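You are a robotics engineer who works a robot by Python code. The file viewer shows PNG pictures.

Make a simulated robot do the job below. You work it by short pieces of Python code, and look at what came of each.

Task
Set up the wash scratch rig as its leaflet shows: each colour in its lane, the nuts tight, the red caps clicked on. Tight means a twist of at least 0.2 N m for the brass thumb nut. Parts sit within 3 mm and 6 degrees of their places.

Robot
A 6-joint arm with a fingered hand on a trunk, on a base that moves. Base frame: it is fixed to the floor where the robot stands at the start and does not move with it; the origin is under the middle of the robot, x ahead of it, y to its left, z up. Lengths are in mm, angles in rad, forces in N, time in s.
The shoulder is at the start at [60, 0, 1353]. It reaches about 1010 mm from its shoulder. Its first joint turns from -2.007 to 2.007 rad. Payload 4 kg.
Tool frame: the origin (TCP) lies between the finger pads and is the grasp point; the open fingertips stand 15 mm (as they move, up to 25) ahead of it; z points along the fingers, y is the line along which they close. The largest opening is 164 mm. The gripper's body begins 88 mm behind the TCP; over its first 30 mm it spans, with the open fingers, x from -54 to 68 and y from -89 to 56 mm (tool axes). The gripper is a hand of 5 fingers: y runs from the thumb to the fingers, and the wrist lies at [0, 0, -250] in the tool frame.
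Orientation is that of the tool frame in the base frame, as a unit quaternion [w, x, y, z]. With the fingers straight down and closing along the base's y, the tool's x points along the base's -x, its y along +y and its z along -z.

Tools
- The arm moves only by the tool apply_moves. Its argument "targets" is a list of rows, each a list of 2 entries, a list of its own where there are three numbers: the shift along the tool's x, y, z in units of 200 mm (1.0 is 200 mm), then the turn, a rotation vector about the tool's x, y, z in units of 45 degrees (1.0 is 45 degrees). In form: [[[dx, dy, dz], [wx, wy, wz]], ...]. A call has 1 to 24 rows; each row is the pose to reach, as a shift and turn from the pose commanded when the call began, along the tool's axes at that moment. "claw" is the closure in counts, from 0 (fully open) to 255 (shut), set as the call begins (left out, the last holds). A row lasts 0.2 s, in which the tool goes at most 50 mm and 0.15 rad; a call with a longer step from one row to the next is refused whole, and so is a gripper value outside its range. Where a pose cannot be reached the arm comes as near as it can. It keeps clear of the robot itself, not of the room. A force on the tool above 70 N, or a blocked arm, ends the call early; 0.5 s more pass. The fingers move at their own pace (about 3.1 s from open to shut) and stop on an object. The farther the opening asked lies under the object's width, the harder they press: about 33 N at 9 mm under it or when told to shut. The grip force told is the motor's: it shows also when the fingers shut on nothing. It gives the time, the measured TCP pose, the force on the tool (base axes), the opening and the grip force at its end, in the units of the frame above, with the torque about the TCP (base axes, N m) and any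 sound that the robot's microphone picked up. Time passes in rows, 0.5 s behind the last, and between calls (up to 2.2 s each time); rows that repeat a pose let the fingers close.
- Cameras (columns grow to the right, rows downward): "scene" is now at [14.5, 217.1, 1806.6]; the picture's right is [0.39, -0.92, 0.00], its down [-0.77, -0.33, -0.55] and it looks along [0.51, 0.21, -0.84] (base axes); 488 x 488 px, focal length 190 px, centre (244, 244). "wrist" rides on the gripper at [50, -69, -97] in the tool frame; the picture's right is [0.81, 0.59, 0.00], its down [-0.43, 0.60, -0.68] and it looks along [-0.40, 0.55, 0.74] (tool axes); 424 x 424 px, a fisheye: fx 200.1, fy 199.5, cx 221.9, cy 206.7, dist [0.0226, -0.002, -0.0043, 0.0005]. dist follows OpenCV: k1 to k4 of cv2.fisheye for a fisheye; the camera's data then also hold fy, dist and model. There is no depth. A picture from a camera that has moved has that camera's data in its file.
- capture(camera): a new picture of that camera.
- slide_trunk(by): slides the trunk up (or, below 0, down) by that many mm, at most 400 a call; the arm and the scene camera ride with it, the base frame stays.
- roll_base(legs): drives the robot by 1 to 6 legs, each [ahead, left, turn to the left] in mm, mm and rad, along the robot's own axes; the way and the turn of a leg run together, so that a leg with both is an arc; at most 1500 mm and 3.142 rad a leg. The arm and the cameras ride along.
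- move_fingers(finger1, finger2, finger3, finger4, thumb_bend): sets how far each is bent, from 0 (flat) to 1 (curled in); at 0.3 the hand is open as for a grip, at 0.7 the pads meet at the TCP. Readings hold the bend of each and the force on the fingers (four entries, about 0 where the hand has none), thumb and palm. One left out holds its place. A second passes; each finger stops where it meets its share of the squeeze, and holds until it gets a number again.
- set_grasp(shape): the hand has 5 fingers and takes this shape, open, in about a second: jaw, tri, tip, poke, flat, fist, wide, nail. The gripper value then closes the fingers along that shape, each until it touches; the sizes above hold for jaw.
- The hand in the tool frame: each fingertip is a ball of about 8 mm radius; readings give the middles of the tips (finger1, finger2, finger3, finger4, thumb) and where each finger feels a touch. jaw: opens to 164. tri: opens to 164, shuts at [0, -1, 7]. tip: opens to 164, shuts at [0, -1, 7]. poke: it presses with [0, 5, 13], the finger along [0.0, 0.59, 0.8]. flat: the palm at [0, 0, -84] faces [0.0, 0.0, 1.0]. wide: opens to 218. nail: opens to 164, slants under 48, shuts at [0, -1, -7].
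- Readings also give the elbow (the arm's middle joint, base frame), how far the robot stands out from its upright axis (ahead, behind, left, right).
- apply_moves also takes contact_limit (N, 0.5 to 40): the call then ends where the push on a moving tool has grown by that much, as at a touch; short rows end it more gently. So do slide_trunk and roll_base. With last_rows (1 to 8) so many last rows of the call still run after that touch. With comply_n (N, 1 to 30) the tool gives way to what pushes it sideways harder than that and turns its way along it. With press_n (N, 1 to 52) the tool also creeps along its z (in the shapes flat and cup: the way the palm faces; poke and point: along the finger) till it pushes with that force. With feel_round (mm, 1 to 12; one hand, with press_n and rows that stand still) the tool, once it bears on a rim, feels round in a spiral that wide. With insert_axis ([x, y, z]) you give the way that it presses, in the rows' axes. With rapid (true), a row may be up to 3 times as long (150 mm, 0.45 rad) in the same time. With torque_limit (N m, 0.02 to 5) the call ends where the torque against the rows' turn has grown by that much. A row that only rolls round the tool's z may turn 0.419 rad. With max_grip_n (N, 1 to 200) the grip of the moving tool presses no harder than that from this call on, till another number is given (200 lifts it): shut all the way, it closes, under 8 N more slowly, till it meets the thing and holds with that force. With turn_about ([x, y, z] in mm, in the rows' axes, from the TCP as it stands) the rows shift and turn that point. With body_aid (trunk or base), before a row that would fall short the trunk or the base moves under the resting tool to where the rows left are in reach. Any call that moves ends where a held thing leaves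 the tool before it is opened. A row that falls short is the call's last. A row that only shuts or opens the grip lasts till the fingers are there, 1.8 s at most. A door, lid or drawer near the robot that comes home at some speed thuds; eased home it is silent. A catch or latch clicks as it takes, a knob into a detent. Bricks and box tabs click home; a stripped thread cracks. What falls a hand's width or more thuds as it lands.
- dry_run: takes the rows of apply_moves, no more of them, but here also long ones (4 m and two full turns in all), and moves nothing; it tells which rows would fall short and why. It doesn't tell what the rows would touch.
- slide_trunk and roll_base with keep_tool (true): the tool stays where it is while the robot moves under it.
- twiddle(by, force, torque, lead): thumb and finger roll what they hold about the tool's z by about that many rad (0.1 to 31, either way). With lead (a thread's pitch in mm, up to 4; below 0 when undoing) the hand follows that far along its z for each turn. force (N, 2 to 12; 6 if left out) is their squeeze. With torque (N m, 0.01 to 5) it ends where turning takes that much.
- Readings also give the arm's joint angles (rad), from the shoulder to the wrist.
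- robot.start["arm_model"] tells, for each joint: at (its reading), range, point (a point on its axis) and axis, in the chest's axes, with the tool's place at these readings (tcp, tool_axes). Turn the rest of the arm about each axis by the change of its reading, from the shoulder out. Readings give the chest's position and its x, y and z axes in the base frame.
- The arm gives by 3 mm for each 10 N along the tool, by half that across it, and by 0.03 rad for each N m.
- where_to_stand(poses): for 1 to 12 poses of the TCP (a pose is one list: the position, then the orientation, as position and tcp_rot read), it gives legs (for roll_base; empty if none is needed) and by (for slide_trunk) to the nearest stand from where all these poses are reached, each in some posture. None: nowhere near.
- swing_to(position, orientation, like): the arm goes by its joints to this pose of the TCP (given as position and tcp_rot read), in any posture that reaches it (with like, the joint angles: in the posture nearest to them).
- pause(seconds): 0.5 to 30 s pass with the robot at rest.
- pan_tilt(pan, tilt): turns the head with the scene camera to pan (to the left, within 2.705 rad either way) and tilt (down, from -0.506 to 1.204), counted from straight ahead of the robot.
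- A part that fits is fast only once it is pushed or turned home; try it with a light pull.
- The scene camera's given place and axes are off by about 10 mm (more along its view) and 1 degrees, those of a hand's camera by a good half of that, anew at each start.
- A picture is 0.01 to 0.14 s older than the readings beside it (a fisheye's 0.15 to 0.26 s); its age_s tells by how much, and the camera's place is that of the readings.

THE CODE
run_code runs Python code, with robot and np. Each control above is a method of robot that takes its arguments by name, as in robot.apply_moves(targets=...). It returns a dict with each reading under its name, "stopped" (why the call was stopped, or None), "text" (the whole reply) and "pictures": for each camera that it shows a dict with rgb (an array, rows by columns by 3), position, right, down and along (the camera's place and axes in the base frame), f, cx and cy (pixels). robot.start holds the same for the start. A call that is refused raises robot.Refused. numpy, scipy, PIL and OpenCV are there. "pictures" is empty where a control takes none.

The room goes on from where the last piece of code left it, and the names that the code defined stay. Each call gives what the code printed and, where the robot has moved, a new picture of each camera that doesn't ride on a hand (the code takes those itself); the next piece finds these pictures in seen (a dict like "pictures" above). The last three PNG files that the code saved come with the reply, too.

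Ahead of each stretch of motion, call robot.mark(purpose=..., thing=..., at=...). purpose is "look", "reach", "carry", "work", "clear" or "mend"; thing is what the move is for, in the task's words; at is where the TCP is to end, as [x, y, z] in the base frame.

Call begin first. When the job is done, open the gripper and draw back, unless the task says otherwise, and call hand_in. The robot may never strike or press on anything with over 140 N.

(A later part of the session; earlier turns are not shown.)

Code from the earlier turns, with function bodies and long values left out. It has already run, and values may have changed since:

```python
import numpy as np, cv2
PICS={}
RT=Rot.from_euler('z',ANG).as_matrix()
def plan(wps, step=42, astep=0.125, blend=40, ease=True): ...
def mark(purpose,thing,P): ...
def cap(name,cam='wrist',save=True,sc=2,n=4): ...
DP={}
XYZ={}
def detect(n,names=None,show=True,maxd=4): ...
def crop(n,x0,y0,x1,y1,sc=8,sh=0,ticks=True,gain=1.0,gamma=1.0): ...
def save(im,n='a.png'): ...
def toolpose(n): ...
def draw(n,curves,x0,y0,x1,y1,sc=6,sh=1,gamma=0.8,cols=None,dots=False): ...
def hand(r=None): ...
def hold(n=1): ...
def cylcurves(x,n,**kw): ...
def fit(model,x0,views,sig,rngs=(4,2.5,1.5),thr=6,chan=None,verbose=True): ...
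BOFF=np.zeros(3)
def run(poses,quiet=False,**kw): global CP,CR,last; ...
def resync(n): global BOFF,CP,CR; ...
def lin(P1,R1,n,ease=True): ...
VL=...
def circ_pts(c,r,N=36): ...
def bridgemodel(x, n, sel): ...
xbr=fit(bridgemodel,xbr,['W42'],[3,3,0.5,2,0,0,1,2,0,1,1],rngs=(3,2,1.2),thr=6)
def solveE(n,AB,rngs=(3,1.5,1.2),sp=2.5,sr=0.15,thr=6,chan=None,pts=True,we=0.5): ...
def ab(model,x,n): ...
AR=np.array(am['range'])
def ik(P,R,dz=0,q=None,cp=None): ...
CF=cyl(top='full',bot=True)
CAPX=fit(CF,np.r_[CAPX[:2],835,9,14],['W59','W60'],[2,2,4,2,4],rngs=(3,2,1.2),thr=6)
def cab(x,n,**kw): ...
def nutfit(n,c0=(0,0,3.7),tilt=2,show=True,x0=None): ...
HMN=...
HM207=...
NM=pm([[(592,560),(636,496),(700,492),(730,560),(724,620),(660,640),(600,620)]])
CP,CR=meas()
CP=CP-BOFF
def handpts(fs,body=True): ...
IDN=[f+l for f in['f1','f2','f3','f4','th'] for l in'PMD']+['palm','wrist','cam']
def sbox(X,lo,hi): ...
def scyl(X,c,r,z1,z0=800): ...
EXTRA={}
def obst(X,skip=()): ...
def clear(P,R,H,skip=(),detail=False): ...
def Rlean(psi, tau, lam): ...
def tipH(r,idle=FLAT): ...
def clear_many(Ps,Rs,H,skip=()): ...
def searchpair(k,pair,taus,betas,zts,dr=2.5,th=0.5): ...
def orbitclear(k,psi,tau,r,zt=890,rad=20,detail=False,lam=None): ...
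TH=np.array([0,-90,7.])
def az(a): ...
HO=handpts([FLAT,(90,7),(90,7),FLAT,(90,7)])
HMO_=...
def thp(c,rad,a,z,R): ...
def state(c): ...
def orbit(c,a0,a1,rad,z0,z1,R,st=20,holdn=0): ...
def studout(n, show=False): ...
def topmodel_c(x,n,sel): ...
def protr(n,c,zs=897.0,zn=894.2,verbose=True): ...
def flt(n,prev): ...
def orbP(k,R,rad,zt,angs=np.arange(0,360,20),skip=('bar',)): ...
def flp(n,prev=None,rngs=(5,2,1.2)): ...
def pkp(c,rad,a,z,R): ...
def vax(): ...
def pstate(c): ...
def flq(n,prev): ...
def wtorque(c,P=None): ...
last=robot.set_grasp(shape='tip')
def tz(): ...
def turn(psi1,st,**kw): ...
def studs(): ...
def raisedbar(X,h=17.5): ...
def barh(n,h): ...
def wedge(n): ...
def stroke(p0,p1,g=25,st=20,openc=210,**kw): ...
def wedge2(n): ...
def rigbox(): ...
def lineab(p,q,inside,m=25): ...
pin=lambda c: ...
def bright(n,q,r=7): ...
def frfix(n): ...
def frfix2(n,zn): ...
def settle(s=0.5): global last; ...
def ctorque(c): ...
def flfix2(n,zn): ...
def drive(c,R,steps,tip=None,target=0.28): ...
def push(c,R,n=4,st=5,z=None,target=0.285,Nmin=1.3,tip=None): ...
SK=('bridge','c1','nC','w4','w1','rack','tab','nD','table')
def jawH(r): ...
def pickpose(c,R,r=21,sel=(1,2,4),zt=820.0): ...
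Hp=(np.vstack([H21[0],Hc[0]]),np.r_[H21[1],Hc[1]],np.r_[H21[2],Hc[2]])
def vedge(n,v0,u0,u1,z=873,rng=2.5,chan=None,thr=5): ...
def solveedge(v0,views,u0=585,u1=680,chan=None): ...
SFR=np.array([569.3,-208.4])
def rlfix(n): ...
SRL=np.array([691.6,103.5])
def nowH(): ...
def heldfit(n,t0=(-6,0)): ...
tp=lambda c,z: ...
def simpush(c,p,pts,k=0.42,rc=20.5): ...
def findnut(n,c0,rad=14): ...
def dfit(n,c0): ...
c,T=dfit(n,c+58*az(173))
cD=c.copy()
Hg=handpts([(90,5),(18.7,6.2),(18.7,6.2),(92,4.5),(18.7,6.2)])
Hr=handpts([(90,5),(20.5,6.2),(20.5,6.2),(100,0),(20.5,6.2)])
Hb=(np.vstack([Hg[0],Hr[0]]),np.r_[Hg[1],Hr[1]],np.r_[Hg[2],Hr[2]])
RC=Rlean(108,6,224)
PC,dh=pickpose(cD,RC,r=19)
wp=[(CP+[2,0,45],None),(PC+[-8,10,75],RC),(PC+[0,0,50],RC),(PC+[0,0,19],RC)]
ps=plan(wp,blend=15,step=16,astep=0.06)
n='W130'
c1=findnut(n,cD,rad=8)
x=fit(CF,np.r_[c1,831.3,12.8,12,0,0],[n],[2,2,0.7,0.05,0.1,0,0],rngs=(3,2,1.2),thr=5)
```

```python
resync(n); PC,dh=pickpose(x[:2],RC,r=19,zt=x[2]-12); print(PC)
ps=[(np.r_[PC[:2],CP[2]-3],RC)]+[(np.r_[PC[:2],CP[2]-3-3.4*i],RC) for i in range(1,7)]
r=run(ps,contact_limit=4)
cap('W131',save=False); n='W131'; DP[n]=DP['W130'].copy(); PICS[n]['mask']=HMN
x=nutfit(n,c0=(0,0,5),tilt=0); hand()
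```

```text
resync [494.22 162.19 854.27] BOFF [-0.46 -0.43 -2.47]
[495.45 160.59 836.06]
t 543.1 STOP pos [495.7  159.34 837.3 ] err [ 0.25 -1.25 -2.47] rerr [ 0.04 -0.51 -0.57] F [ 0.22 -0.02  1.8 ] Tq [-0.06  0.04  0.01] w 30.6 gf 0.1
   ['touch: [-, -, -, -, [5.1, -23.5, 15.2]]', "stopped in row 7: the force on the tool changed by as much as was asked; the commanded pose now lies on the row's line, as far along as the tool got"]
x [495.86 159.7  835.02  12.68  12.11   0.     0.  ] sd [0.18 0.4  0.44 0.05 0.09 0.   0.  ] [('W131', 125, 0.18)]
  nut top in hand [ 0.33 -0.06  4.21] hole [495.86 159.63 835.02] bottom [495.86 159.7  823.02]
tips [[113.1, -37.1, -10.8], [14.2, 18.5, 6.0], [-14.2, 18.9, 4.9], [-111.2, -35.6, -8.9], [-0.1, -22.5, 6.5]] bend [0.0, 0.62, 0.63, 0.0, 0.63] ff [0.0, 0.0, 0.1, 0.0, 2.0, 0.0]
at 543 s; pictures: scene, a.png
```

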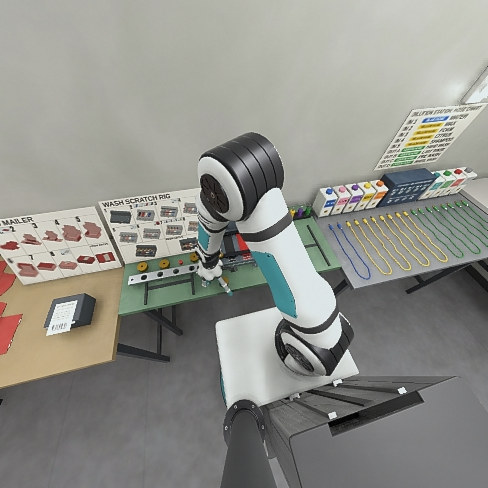

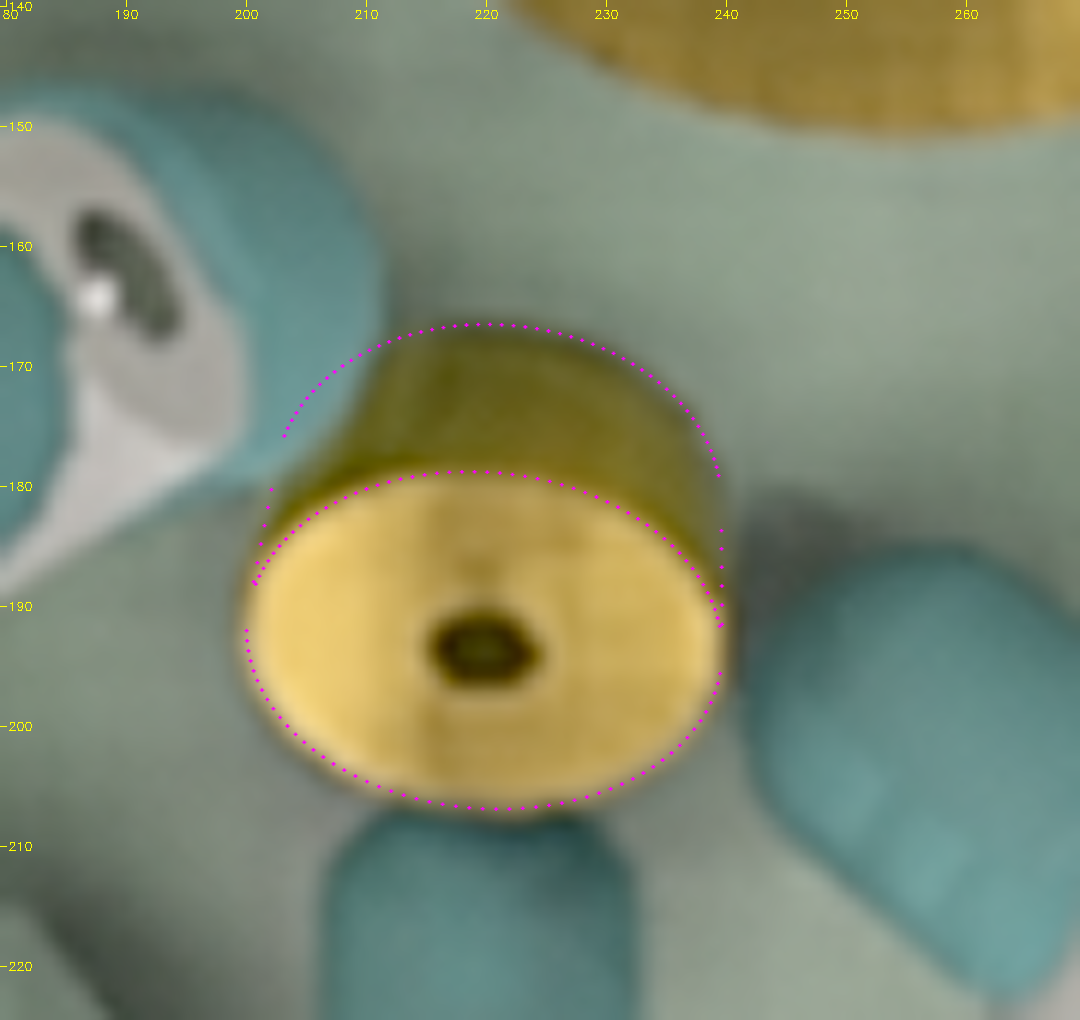

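```python
P0=CP+[0,0,-1.0]
run([(P0,CR)]*2,claw=255,max_grip_n=10)
tc=last.get('touch') or [None]*5
EXTRA.pop('nD')
if last['gripper_width']>21 and sum(t is not None for t in tc)>=3:
    RR1=Rlean(86,6,202); PRR=np.r_[VL['RR'],896]-RR1@np.array([0,0,6.2])
    mark('carry','brass thumb nut',PRR)
    wp=[(CP+[0,0,70],None),(np.r_[540,40,965],Rlean(100,6,216)),(PRR+[-25,-3,68],RR1),(PRR+[0,0,50],RR1),(PRR+[0,0,22],RR1)]
    ps=plan(wp,step=40,blend=22)
    print([round(clear(P,R,Hg,skip=('table',))) for P,R in ps],[round(clear(P,R,tipH(19),skip=('table',))) for P,R in ps])
    run(ps); settle()
cap('W132',sc=3); hand()
```

```text
t 544.0  pos [496.39 159.51 837.1 ] err [ 0.94 -1.08 -1.67] rerr [-0.07 -0.51 -0.42] F [-0.03 -1.03  5.3 ] Tq [-0.12  0.03  0.02] w 23.2 gf 10.4
   ['touch: [-, [9.6, 12.2, 10.0], [-7.0, 11.0, 5.8], -, [2.6, -15.9, 11.0]]']
[7, 26, 36, 12, 29, 64, 69, 70, 58, 46, 38, 34, 35, 24, 7, 6] [16, 26, 27, 18, 45, 64, 69, 64, 56, 51, 51, 36, 28, 1, -5, -5]
t 547.6  pos [ 689.86 -208.56  919.6 ] err [-3.31 -1.22 -4.57] rerr [-0.03 -0.05 -0.14] F [ 0.12 -0.19 -0.9 ] Tq [-0.02 -0.03 -0.01] w 24.5 gf 9.9
   ['touch: [-, [7.9, 10.1, 6.1], [-7.1, 10.8, 5.0], -, [1.0, -13.2, 6.3]]']
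tips [[92.2, -29.8, 3.9], [12.1, 15.9, 6.3], [-10.8, 15.5, 6.3], [-94.8, -30.7, 2.4], [0.0, -18.3, 6.3]] bend [0.24, 0.64, 0.65, 0.2, 0.64] ff [0.0, 6.4, 5.2, 0.1, 8.2, 0.0]
at 548 s; pictures: scene, W132.png
```

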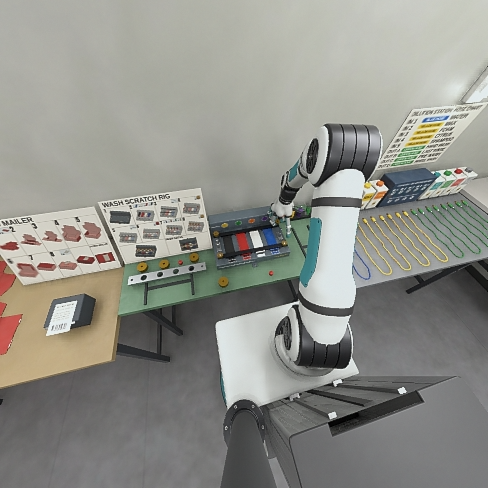

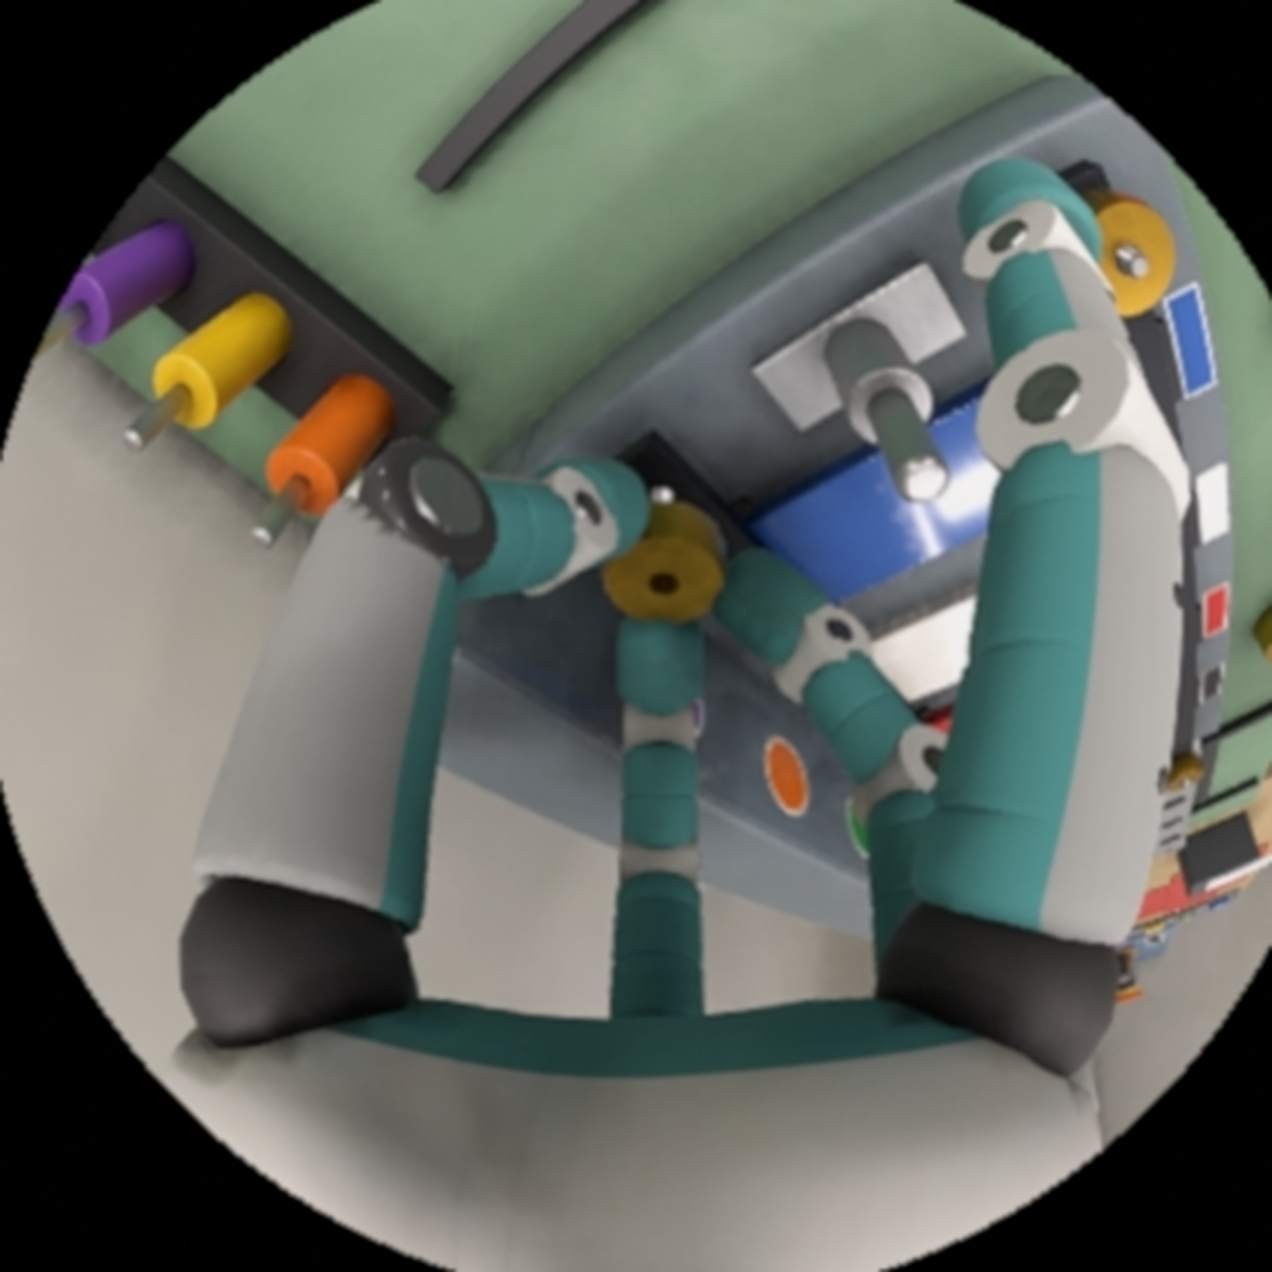

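```python
n='W132'; DP[n]=np.zeros(6)
def rrfix(n):
    PICS[n]['mask']=NM
    print(detect(n,names=['st2','lab3'],maxd=5),end=' ')
    solveE(n,[circ_pts(np.r_[631.7,-207.6,925.4],4.3,24),circ_pts(np.r_[SFR,892.4],12.65,48),circ_pts(np.r_[631.7,-207.6,898.5],8.8,24)],rngs=(4,2,1.2))
rrfix(n)
P,R=toolpose(n); NH=np.array([0.8,0,4.]); x=heldfit(n,(0,0))
ax=np.array([np.tan(np.radians(x[5])),np.tan(np.radians(x[6])),1]);ax/=np.linalg.norm(ax)
NH=R.T@(x[:3]-P); NB=R.T@(x[:3]-12*ax-P)
SRR=VL['RR'].copy() if isinstance(VL['RR'],np.ndarray) else np.array(VL['RR'])
save(draw(n,cylcurves(x,n,top='full',bot=True)+[np.array([[*SRR,z] for z in (880.5,885,890,897)]),circ_pts(np.r_[SRR,880.5],3.2,16)[0],circ_pts(np.r_[631.7,-207.6,925.4],4.3,24)[0],circ_pts(np.r_[631.7,-207.6,898.5],8.8,24)[0]],190,110,330,225,sc=9,gamma=0.6,dots=True),'a.png')
```

```text
['st2', 'lab3'] W132 TCP [ 689.33 -209.83  920.39] rot [-0.1  -0.21 -0.11] off [-3.84 -2.49 -3.78] sd [0.1  0.2  0.27] edges 66 0.28 {'st2': 0.3, 'lab3': 0.8}
x [ 688.07 -210.2   917.6    12.71   12.01   -0.25    0.64] sd [0.32 0.34 0.48 0.05 0.1  0.55 0.71] [('W132', 115, 0.19)]
bottom fit [ 688.12 -210.34  905.6 ] top in hand [ 1.49 -0.59  2.63]
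at 548 s; pictures: a.png
```

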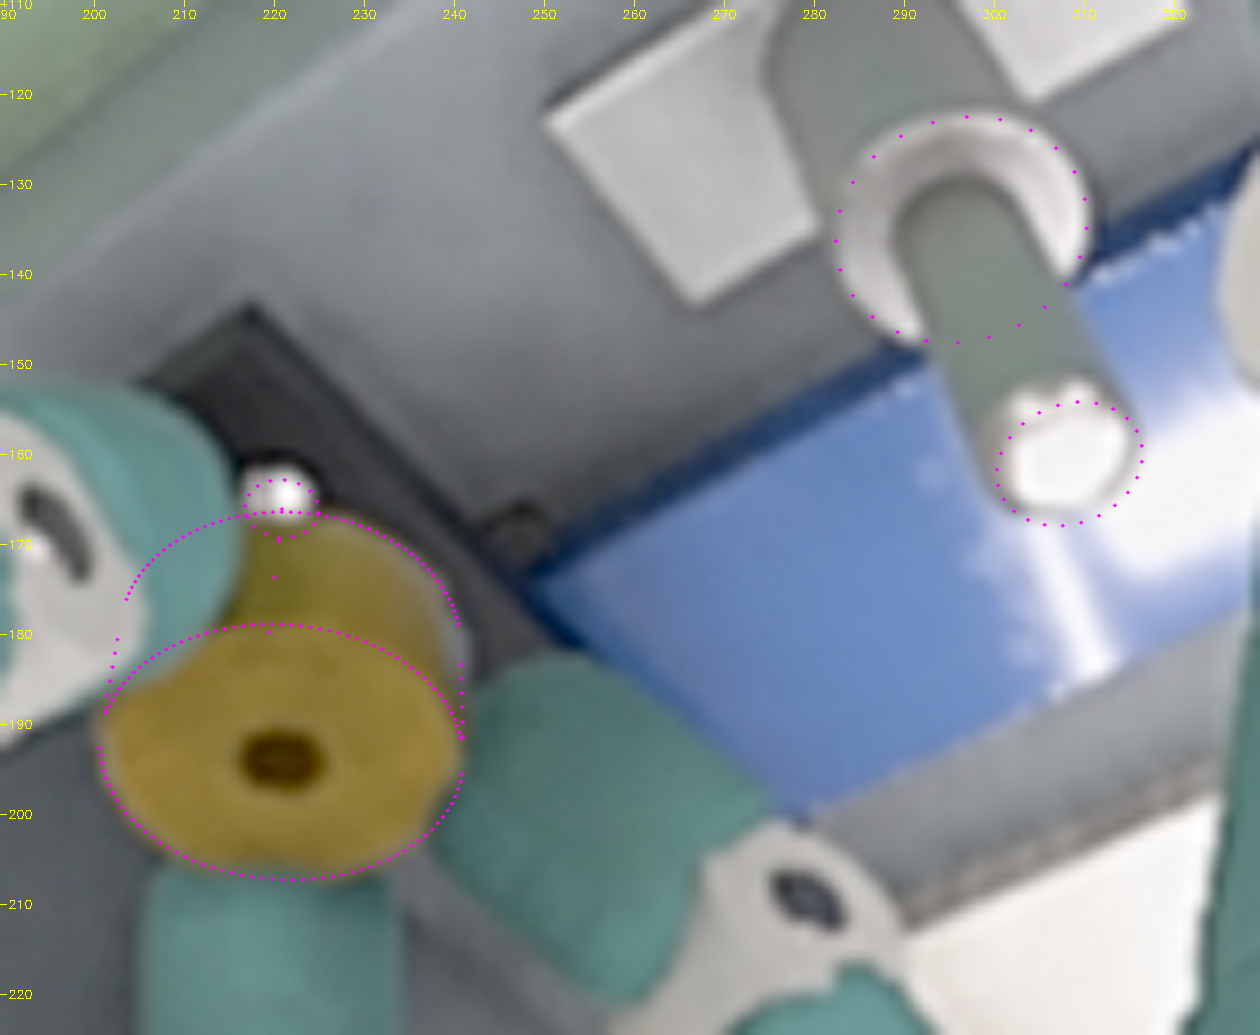

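```python
resync(n); NB=NB+R.T@np.r_[1.1*az(50),-1.2]
P1=np.r_[SRR,901]-CR@NB; print(P1,clear(P1-[0,0,16],CR,nowH(),skip=SK+('studRR',),detail=6))
run(lin(P1,CR,3),contact_limit=3); settle()
cap('W133',save=False); n='W133'; DP[n]=DP['W132'].copy(); rrfix(n)
P,R=toolpose(n); print('bottom',P+R@NB,'stud',SRR)
save(draw(n,[np.array([[*SRR,z] for z in (880.5,885,890,897)]),circ_pts(np.r_[SRR,880.5],3.2,16)[0],circ_pts(np.r_[631.7,-207.6,925.4],4.3,24)[0],circ_pts(np.r_[631.7,-207.6,898.5],8.8,24)[0]],190,110,330,225,sc=9,gamma=0.6,dots=True),'a.png')
```

```text
resync [ 689.33 -209.83  920.39] BOFF [ 0.6   1.57 -0.49]
[ 694.27 -207.43  916.99] {'house': (2.3, 'f3M'), 'bar': (5.0, 'f2D')}
t 549.0  pos [ 695.49 -208.29  917.2 ] err [ 1.22 -0.86  0.21] rerr [ 0.12 -0.09 -0.03] F [ 0.94  0.02 -1.2 ] Tq [ 0.   -0.01 -0.04] w 24.5 gf 10.2
   ['touch: [-, [7.5, 10.8, 5.8], [-7.6, 11.0, 5.5], -, [1.2, -13.0, 6.5]]']
['st2'] W133 TCP [ 695.07 -208.83  917.44] rot [-0.03  0.03  0.  ] off [ 0.8  -1.4   0.45] sd [0.09 0.18 0.25] edges 79 0.13 {'st2': 0.2}
bottom [ 694.57 -208.5   901.45] stud [ 693.77 -207.1 ]
at 549 s; pictures: scene, a.png
```

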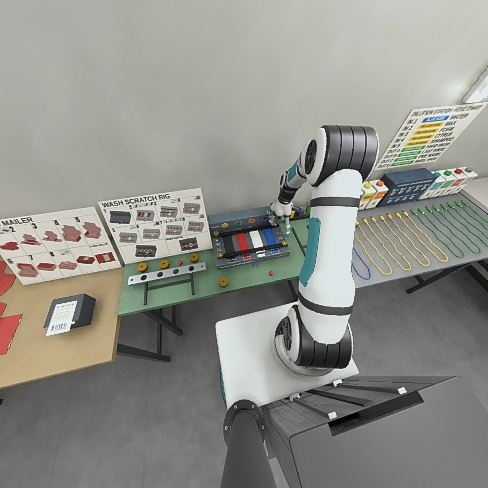

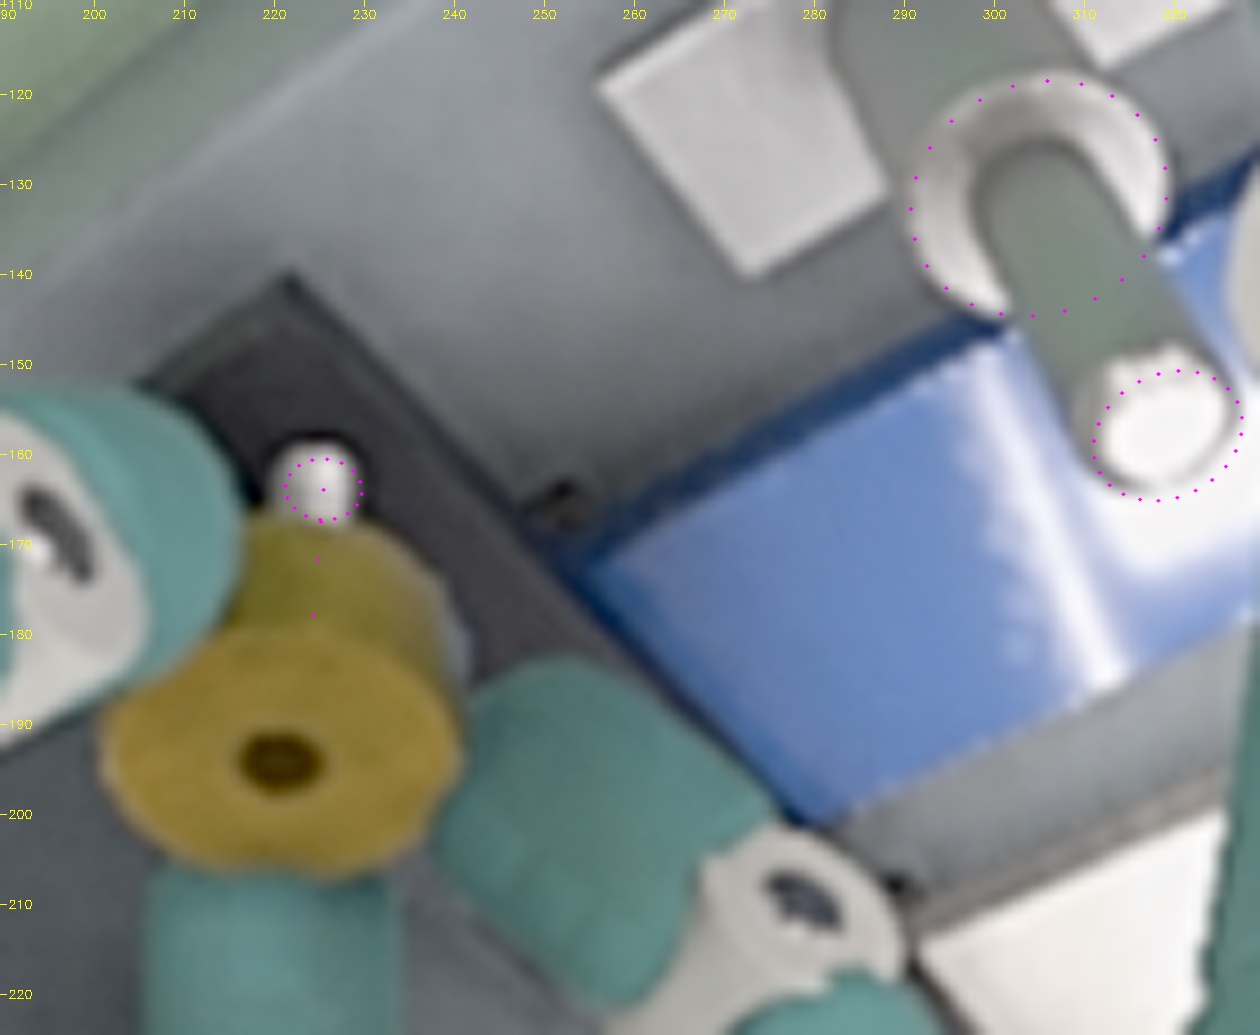

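```python
resync(n); SRR=np.array([694.1,-207.4]); d=SRR-(P+R@NB)[:2]; P0=CP.copy()
ps=[(np.r_[P0[:2]+d,P0[2]-0.7],CR),(np.r_[P0[:2]+d,P0[2]-2.2],CR)]+[(np.r_[P0[:2]+d,P0[2]-2.2-2.2*i],CR) for i in range(1,8)]
run(ps,contact_limit=3); print(last['finger forces'])
cap('W134',save=False); n='W134'; DP[n]=DP['W132'].copy(); rrfix(n)
P,R=toolpose(n); print('bottom',P+R@NB)
save(crop(n,190,140,270,220,sc=10,gamma=0.6),'a.png')
```

```text
resync [ 695.07 -208.83  917.44] BOFF [ 0.5   1.07 -0.34]
t 552.0 STOP pos [ 695.24 -207.92  900.7 ] err [ 0.64 -0.19 -0.34] rerr [ 0.19 -0.01 -0.14] F [-1.61 -0.56  0.5 ] Tq [-0.01  0.03 -0.01] w 23.5 gf 10.1
   ['touch: [-, [9.6, 10.9, 6.8], [-6.1, 11.7, 6.5], -, [1.0, -13.4, 5.3]]', "stopped in row 9: the force on the tool changed by as much as was asked; the commanded pose now lies on the row's line, as far along as the tool got"]
[0.1, 6.9, 4.5, 0.2, 8.9, 0.1]
['st2'] W134 TCP [ 694.43 -208.71  901.13] rot [ 0.16  0.05 -0.05] off [-0.18 -0.99  0.09] sd [0.1  0.19 0.24] edges 55 0.17 {'st2': 0.1}
bottom [ 693.91 -208.34  885.14]
at 552 s; pictures: scene, a.png
```

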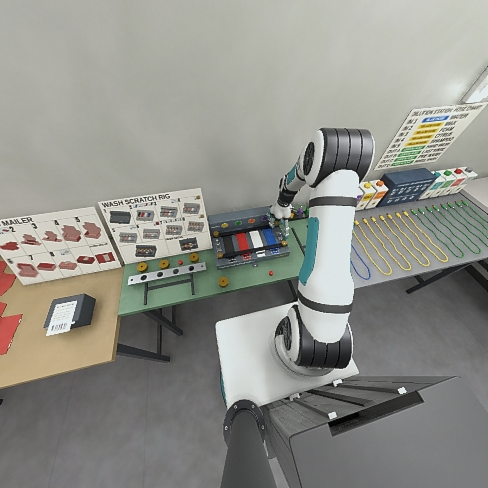

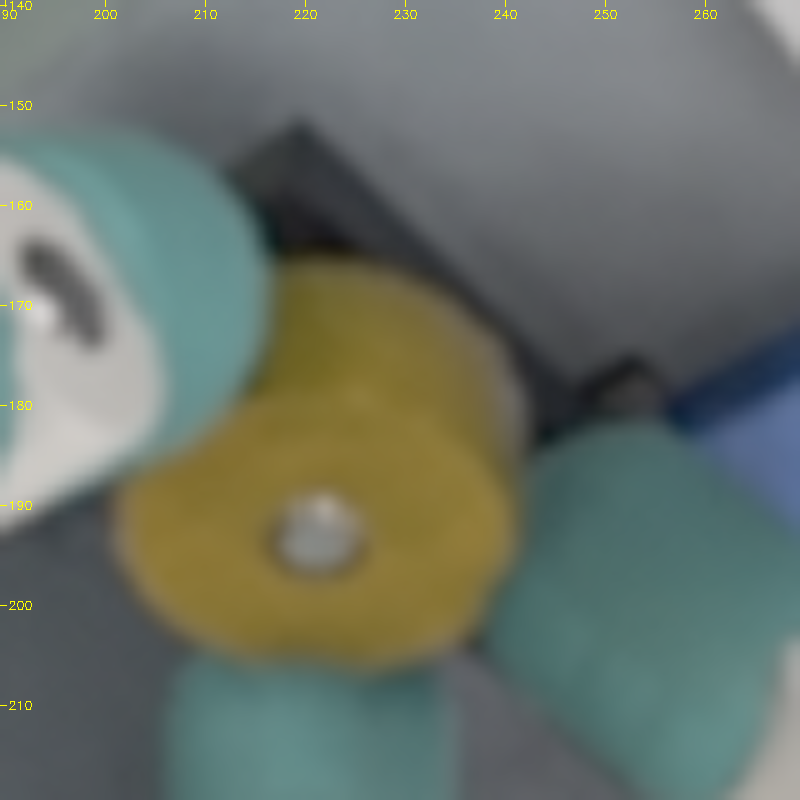

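```python
EXTRA.pop('studRR'); EXTRA['nutRR']=lambda X: scyl(X,SRR,12.7,897)
def orbclear(c,R,H=HO,rad=19,z=890.5,skip=()):
    a=np.radians(np.arange(0,360,30)); T=np.c_[c[0]+rad*np.cos(a),c[1]+rad*np.sin(a),np.full(len(a),z)]
    D=obst((T-R@TH)[:,None,:]+H[0]@R.T,skip=skip+('bar','table','c1','w4','w1','rack','rack2','tab','bridge'))
    o={kk:(round(float((v-H[1]).min()),1),IDN[H[2][(v-H[1]).min(0).argmin()]]) for kk,v in D.items()}
    return sorted(o.items(),key=lambda q:q[1][0])[:2]
for k,c in [('RR',SRR),('RL',SRL)]:
    out=[]
    for psi in range(90,200,10):
        for tau in (10,14,18,22):
            for dl in (-20,0,20):
                R=Rlean(psi,tau,psi+180+dl); o=orbclear(c,R,skip=('nut'+k,)); out.append((o[0][1][0],psi,tau,dl,o))
    for psi in range(90,200,10): print(k,sorted([o for o in out if o[1]==psi],key=lambda q:-q[0])[0])
```

```text
RR (-24.8, 90, 22, -20, [('wall', (-24.8, 'f4D')), ('house', (2.9, 'f4D'))])
RR (-16.1, 100, 22, -20, [('wall', (-16.1, 'f4D')), ('house', (2.9, 'f4D'))])
RR (-4.3, 110, 18, -20, [('wall', (-4.3, 'f4D')), ('house', (-2.4, 'f4D'))])
RR (2.9, 120, 22, -20, [('house', (2.9, 'f4D')), ('nutFR', (6.0, 'f1D'))])
RR (2.9, 130, 22, -20, [('house', (2.9, 'f4D')), ('panel', (11.4, 'thD'))])
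RR (2.9, 140, 22, -20, [('house', (2.9, 'f4D')), ('panel', (11.4, 'thD'))])
RR (2.9, 150, 22, -20, [('house', (2.9, 'f4D')), ('panel', (11.4, 'thD'))])
RR (10.9, 160, 10, -20, [('house', (10.9, 'thD')), ('panel', (11.4, 'thD'))])
RR (10.9, 170, 10, -20, [('house', (10.9, 'thD')), ('panel', (11.4, 'thD'))])
RR (10.9, 180, 10, -20, [('house', (10.9, 'thD')), ('panel', (11.4, 'thD'))])
RR (10.9, 190, 10, -20, [('house', (10.9, 'thD')), ('panel', (11.4, 'thD'))])
RL (-39.4, 90, 22, -20, [('leaf', (-39.4, 'f3D')), ('wall', (-22.3, 'f4D'))])
RL (-57.0, 100, 22, -20, [('leaf', (-57.0, 'f4D')), ('wall', (-13.6, 'f4D'))])
RL (-70.8, 110, 22, -20, [('leaf', (-70.8, 'f4D')), ('wall', (-1.8, 'f4D'))])
RL (-68.0, 120, 22, -20, [('leaf', (-68.0, 'f4D')), ('nutFL', (6.0, 'f1D'))])
RL (-53.1, 130, 22, -20, [('leaf', (-53.1, 'f4D')), ('house', (10.6, 'thM'))])
RL (-36.6, 140, 22, -20, [('leaf', (-36.6, 'f4D')), ('house', (9.9, 'thM'))])
RL (-19.1, 150, 22, -20, [('leaf', (-19.1, 'f4D')), ('house', (9.2, 'thM'))])
RL (-1.1, 160, 22, -20, [('leaf', (-1.1, 'f4D')), ('house', (8.6, 'thM'))])
RL (2.2, 170, 10, -20, [('leaf', (2.2, 'thD')), ('house', (11.0, 'thD'))])
RL (2.2, 180, 10, -20, [('leaf', (2.2, 'thD')), ('house', (11.0, 'thD'))])
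RL (2.2, 190, 10, -20, [('leaf', (2.2, 'thD')), ('house', (11.0, 'thD'))])
at 552 s; pictures: none, as the robot has not moved
```

```python
print([l for l in last['text'].split('\n') if 'joint' in l or 'chest' in l]); print(AR[6])
for psi in (148,152,156,160,164):
    for tau,dl in [(10,-20),(14,-20),(18,0),(18,-20),(24,-20),(26,-30),(14,20)]:
        R=Rlean(psi,tau,psi+180+dl); o=orbclear(SRR,R,skip=('nutRR',))
        qs=[ik(RT@thp(SRR,19,a,890.5,R)[0],RT@R,cp=np.array(last['chest position']),q=np.array([0.4,0.8,0,1.5,0,0.8,-2.5])) for a in (90,270)]
        print(psi,tau,dl,o[0],[(q[0][6],q[1]) for q in qs])
```

```text
['joint angles: [0.295, 0.698, 0.0, 1.737, 0.112, 0.623, -1.857]', "joints allow a turn about the tool's z of: [4.887, -1.047]", 'chest position: [105.7, -18.4, 1186.7]', 'chest axes: [[0.8488, 0.5287, -0.0017], [-0.5287, 0.8488, 0.0], [0.0014, 0.0009, 1.0]]']
[-3.  3.]
148 10 -20 ('house', (-7.4, 'f4D')) [(np.float64(-2.78), 0.0), (np.float64(-2.84), 0.0)]
148 14 -20 ('house', (-8.1, 'f4D')) [(np.float64(-2.83), 0.0), (np.float64(-2.88), 0.0)]
148 18 0 ('house', (-11.5, 'f4D')) [(np.float64(-2.76), 0.0), (np.float64(-2.81), 0.0)]
148 18 -20 ('house', (-2.4, 'f4D')) [(np.float64(-2.87), 0.0), (np.float64(-2.92), 0.0)]
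148 24 -20 ('house', (5.6, 'f4D')) [(np.float64(-2.91), 0.0), (np.float64(-2.95), 0.0)]
148 26 -30 ('house', (9.9, 'thM')) [(np.float64(-3.0), 0.0), (np.float64(-3.0), 5.2)]
148 14 20 ('house', (-9.2, 'f4D')) [(np.float64(-2.65), 0.0), (np.float64(-2.7), 0.0)]
152 10 -20 ('house', (1.1, 'f4D')) [(np.float64(-2.85), 0.0), (np.float64(-2.9), 0.0)]
152 14 -20 ('house', (-0.6, 'f4D')) [(np.float64(-2.89), 0.0), (np.float64(-2.94), 0.0)]
152 18 0 ('house', (-3.1, 'f4D')) [(np.float64(-2.82), 0.0), (np.float64(-2.87), 0.0)]
152 18 -20 ('house', (-0.1, 'f4D')) [(np.float64(-2.93), 0.0), (np.float64(-2.97), 0.0)]
152 24 -20 ('house', (5.8, 'f4D')) [(np.float64(-2.96), 0.0), (np.float64(-3.0), 0.6)]
152 26 -30 ('house', (9.5, 'thM')) [(np.float64(-3.0), 6.7), (np.float64(-3.0), 13.0)]
152 14 20 ('house', (-0.6, 'f4D')) [(np.float64(-2.71), 0.0), (np.float64(-2.76), 0.0)]
156 10 -20 ('house', (9.6, 'f4D')) [(np.float64(-2.91), 0.0), (np.float64(-2.97), 0.0)]
156 14 -20 ('house', (7.8, 'f4D')) [(np.float64(-2.95), 0.0), (np.float64(-3.0), 0.3)]
156 18 0 ('house', (5.3, 'f4D')) [(np.float64(-2.88), 0.0), (np.float64(-2.92), 0.0)]
156 18 -20 ('house', (6.9, 'f4D')) [(np.float64(-2.98), 0.0), (np.float64(-3.0), 4.2)]
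156 24 -20 ('house', (8.3, 'thM')) [(np.float64(-3.0), 2.1), (np.float64(-3.0), 9.1)]
156 26 -30 ('house', (9.1, 'thM')) [(np.float64(-3.0), 14.5), (np.float64(-3.0), 21.2)]
156 14 20 ('house', (8.1, 'f4D')) [(np.float64(-2.77), 0.0), (np.float64(-2.82), 0.0)]
160 10 -20 ('house', (10.9, 'thD')) [(np.float64(-2.98), 0.0), (np.float64(-3.0), 4.2)]
160 14 -20 ('house', (10.8, 'thM')) [(np.float64(-3.0), 1.5), (np.float64(-3.0), 8.7)]
160 18 0 ('house', (8.5, 'thM')) [(np.float64(-2.93), 0.0), (np.float64(-2.98), 0.0)]
160 18 -20 ('house', (9.7, 'thM')) [(np.float64(-3.0), 5.5), (np.float64(-3.0), 12.7)]
160 24 -20 ('house', (7.8, 'thM')) [(np.float64(-3.0), 10.5), (np.float64(-3.0), 17.8)]
160 26 -30 ('house', (8.7, 'thM')) [(np.float64(-3.0), 22.7), (np.float64(-3.0), 29.7)]
160 14 20 ('house', (9.6, 'thM')) [(np.float64(-2.83), 0.0), (np.float64(-2.88), 0.0)]
164 10 -20 ('house', (10.9, 'thD')) [(np.float64(-3.0), 5.4), (np.float64(-3.0), 12.6)]
164 14 -20 ('house', (10.7, 'thM')) [(np.float64(-3.0), 9.9), (np.float64(-3.0), 17.3)]
164 18 0 ('house', (8.4, 'thM')) [(np.float64(-2.99), 0.0), (np.float64(-3.0), 5.9)]
164 18 -20 ('house', (9.5, 'thM')) [(np.float64(-3.0), 14.0), (np.float64(-3.0), 21.5)]
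164 24 -20 ('house', (7.4, 'thM')) [(np.float64(-3.0), 19.2), (np.float64(-3.0), 26.8)]
164 26 -30 ('house', (8.3, 'thM')) [(np.float64(-3.0), 31.1), (np.float64(-3.0), 38.4)]
164 14 20 ('house', (9.7, 'thM')) [(np.float64(-2.89), 0.0), (np.float64(-2.94), 0.0)]
at 552 s; pictures: none, as the robot has not moved
```

```python
resync('W134')
RRo=Rlean(158,15,353); Ps=thp(SRR,27,55,893.5,RRo)[0]
mark('clear','brass thumb nut',CP+[-10,0,55])
run(hold(2),claw=210); hand()
Hn=nowH()
wp=[(CP+[-1,0,40],None),(CP+[-45,15,72],None),(Ps+[-10,0,50],RRo),(Ps+[0,0,30],RRo),(Ps,RRo)]
ps=plan(wp,blend=15,step=30,astep=0.12)
print(len(ps),[(round(clear(P,R,Hn,skip=('nutRR',))),round(clear(P,R,tipH(21))),round(clear(P,R,tipH(55))),round(clear(P,R,HO))) for P,R in ps])
```

```text
resync [ 694.43 -208.71  901.13] BOFF [ 0.81  0.8  -0.43]
t 553.1  pos [ 695.2  -206.61  900.6 ] err [ 0.77  2.1  -0.53] rerr [ 0.06  0.05 -0.09] F [-0.02 -0.22  0.2 ] Tq [-0.02 -0.02 -0.01] w 27.9 gf 0.1
   ['mean force: [-0.21, -0.75, 0.25]']
tips [[92.8, -29.9, 3.4], [13.9, 17.8, 6.4], [-12.2, 17.9, 5.7], [-97.9, -32.4, 0.6], [0.2, -20.4, 6.3]] bend [0.24, 0.63, 0.64, 0.18, 0.63] ff [0.0, 0.2, 0.1, 0.0, 0.0, 0.0]
18 [(4, -6, -11, -23), (9, -4, -4, -4), (28, 15, 15, 15), (32, 32, 38, 38), (32, 33, 36, 36), (33, 33, 36, 36), (33, 33, 36, 36), (33, 33, 38, 39), (31, 33, 37, 41), (28, 34, 36, 39), (27, 36, 35, 36), (27, 34, 34, 34), (30, 33, 33, 32), (35, 34, 34, 28), (41, 37, 37, 24), (29, 19, 19, 14), (26, 15, 15, 6), (18, 15, 14, 6)]
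at 553 s; pictures: scene
```

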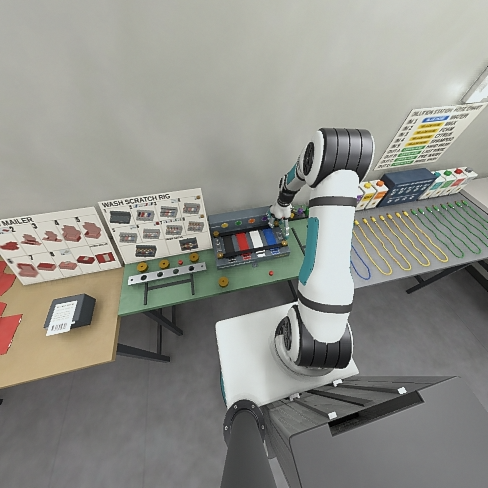

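```python
run(ps[:4],quiet=True)
mark('work','brass thumb nut',thp(SRR,15,55,891,RRo)[0])
run(ps[4:],claw=0); settle(); hand()
cap('W135',sc=3)
```

```text
t 557.7  pos [ 629.84 -148.81  920.7 ] err [-1.04  3.34 -2.06] rerr [ 0.05 -0.05 -0.15] F [-0.53 -0.5  -1.  ] Tq [ 0.   -0.01  0.01] w 164.2 gf 0.1
tips [[112.6, -36.2, -10.4], [52.1, 73.2, 6.6], [-52.9, 73.1, 6.9], [-113.6, -37.1, -11.4], [0.0, -90.2, 6.9]] bend [0.0, 0.3, 0.3, 0.0, 0.3] ff [0.0, 0.0, 0.0, 0.0, 0.0, 0.0]
at 558 s; pictures: scene, W135.png
```

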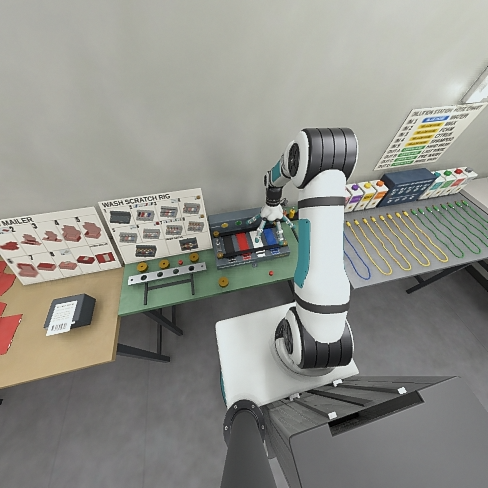

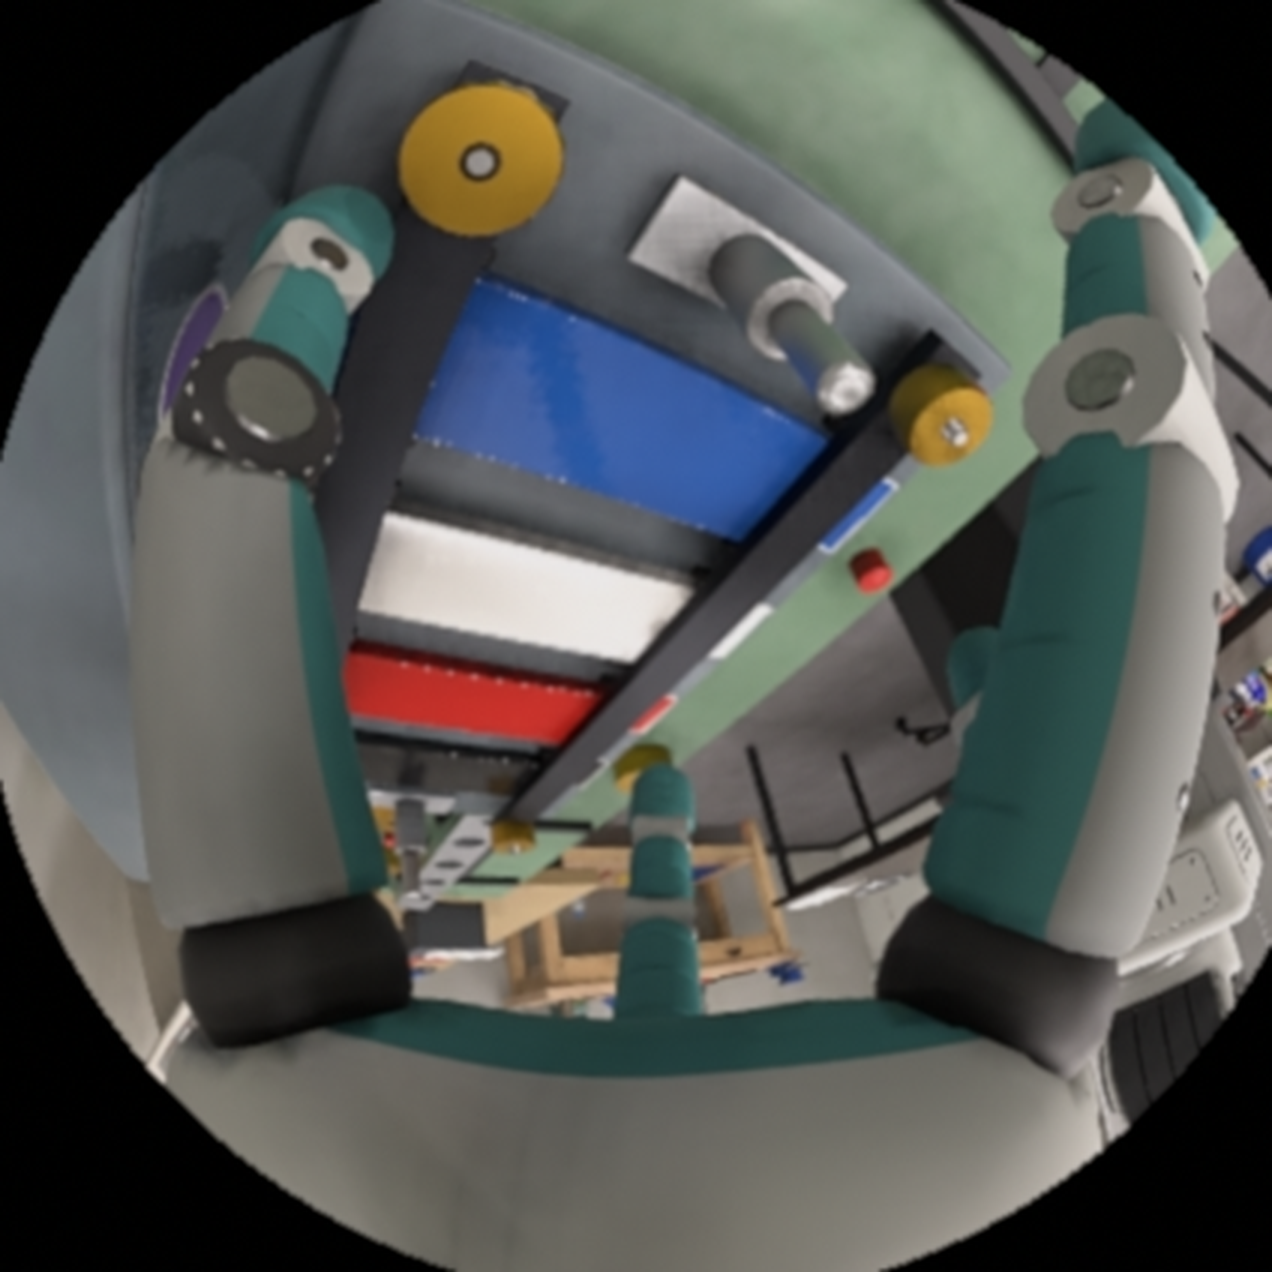

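```python
n='W135'; DP[n]=np.zeros(6); PICS[n]['mask']=HMO_
def rrfix2(n):
    PICS[n]['mask']=HMO_
    print(detect(n,names=['lab3','lab1','c1'],maxd=5),end=' ')
    solveE(n,[circ_pts(np.r_[631.7,-207.6,925.4],4.3,24),circ_pts(np.r_[SFR,892.4],12.65,48),circ_pts(np.r_[631.7,-207.6,898.5],8.8,24),cab(CAPX,n,top='full',bot=True)],rngs=(4,2,1.2))
rrfix2(n)
xx=fit(topmodel_c,np.r_[SRR,897,12.7],[n],[2,2,3,0.02],rngs=(4,1.5,1),thr=8)
P,R=toolpose(n); print('thumb',P+R@np.array(last['fingertips'][4]),P-PICS[n]['tcp'])
save(draw(n,[circ_pts(xx[:3],12.7,48)[0],circ_pts(np.r_[631.7,-207.6,925.4],4.3,24)[0],circ_pts(np.r_[SFR,892.4],12.65,48)[0]],100,10,340,170,sc=5,gamma=0.7,dots=True),'a.png')
```

```text
['lab1', 'lab3', 'c1'] W135 TCP [ 631.97 -150.81  923.41] rot [ 0.02 -0.4  -0.03] off [1.09 1.34 0.64] sd [0.26 0.1  0.32] edges 214 0.13 {'lab1': 0.6, 'lab3': 1.4, 'c1': 0.2}
x [ 695.57 -207.27  898.39   12.7 ] sd [0.05 0.08 0.35 0.02] [('W135', 71, 0.12)]
thumb [ 711.07 -184.05  894.74] [ 2.15 -1.78  2.51]
at 558 s; pictures: a.png
```

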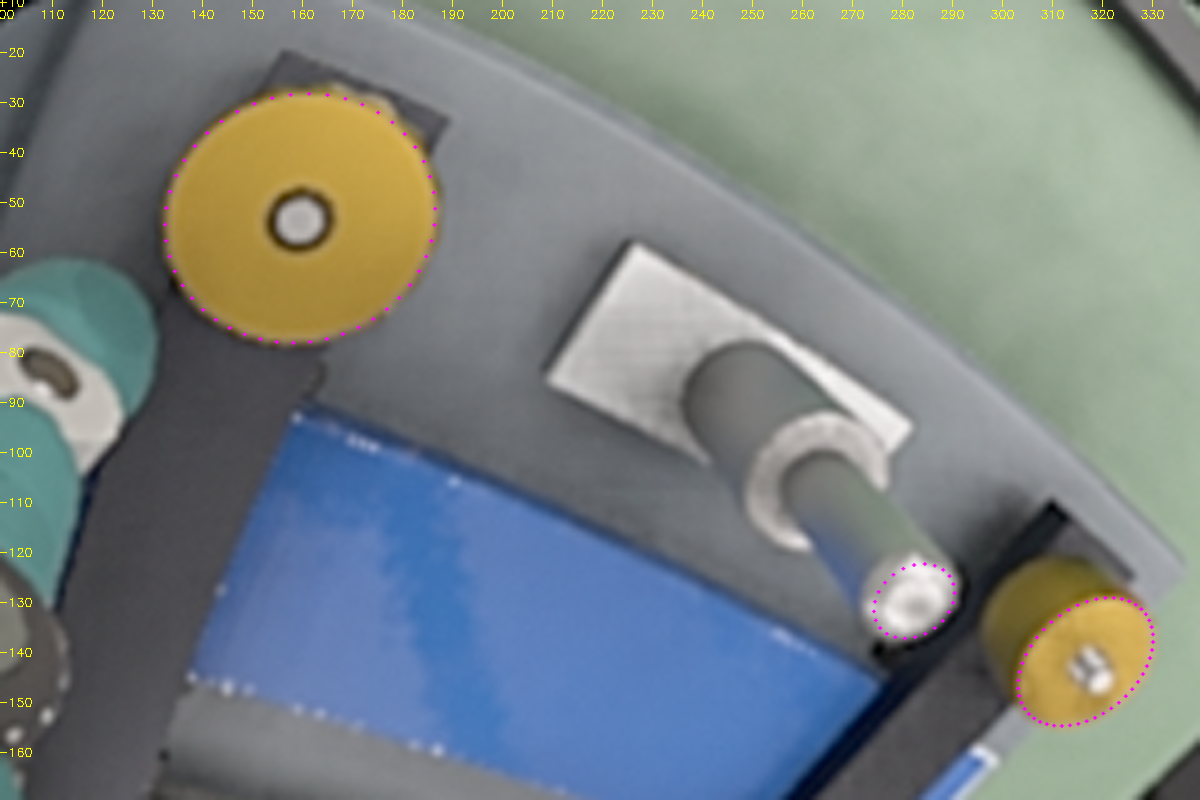

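```python
def resync_rel(n,seen,true):
    global CP,CR,BOFF
    P,R=toolpose(n); P=P+np.asarray(true)-np.asarray(seen); CP=P.copy(); CR=R.copy(); BOFF=PICS[n]['tcp']-P; print('resync',CP,BOFF)
resync_rel(n,xx[:3],np.r_[SRR,897])
ps=[thp(SRR,21,52,893.5,RRo),thp(SRR,17,44,893.3,RRo)]
N=54
ps+=[thp(SRR,15,44-(1080-11)*i/N,893.3-2.2*i/N,RRo) for i in range(1,N+1)]
run(ps,quiet=True); state(SRR); ctorque(SRR)
cap('W136',save=False); n='W136'; DP[n]=DP['W135'].copy(); rrfix2(n)
x2=fit(topmodel_c,np.r_[xx[:2],xx[2]-3,12.7],[n],[2,2,3,0.02],rngs=(4,1.5,1),thr=8); print('drop',xx[2]-x2[2])
save(np.hstack([crop('W135',110,10,200,100,sc=7,gamma=0.7),crop(n,100,20,190,110,sc=7,gamma=0.7)]),'a.png')
```

```text
resync [ 630.5  -150.94  922.01] [-0.68  1.91 -1.11]
  tip r 19.1 az 41.5 z 894.2 defl [ 0.1 -4.2 -2.4] N 2.6 T 2.2 Fz -0.9 torque 0.028 touch [None, None, None, None, [6.4, -91.9, 5.7]]
  t 570.8 contact r 12.3 az 38 z 894.1 N 2.5 T 2.4 Fz -0.9 contact-based 0.030 wrist-based 0.041 others []
['lab1', 'lab3', 'c1'] W136 TCP [ 626.15 -159.74  923.78] rot [ 0.39 -0.06  0.57] off [2.16 2.24 3.42] sd [0.25 0.12 0.31] edges 219 0.17 {'lab1': 0.6, 'lab3': 1.0, 'c1': 0.7}
x [ 695.5  -207.38  895.91   12.7 ] sd [0.06 0.1  0.43 0.02] [('W136', 58, 0.12)]
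drop 2.487034326115463
at 571 s; pictures: scene, a.png
```

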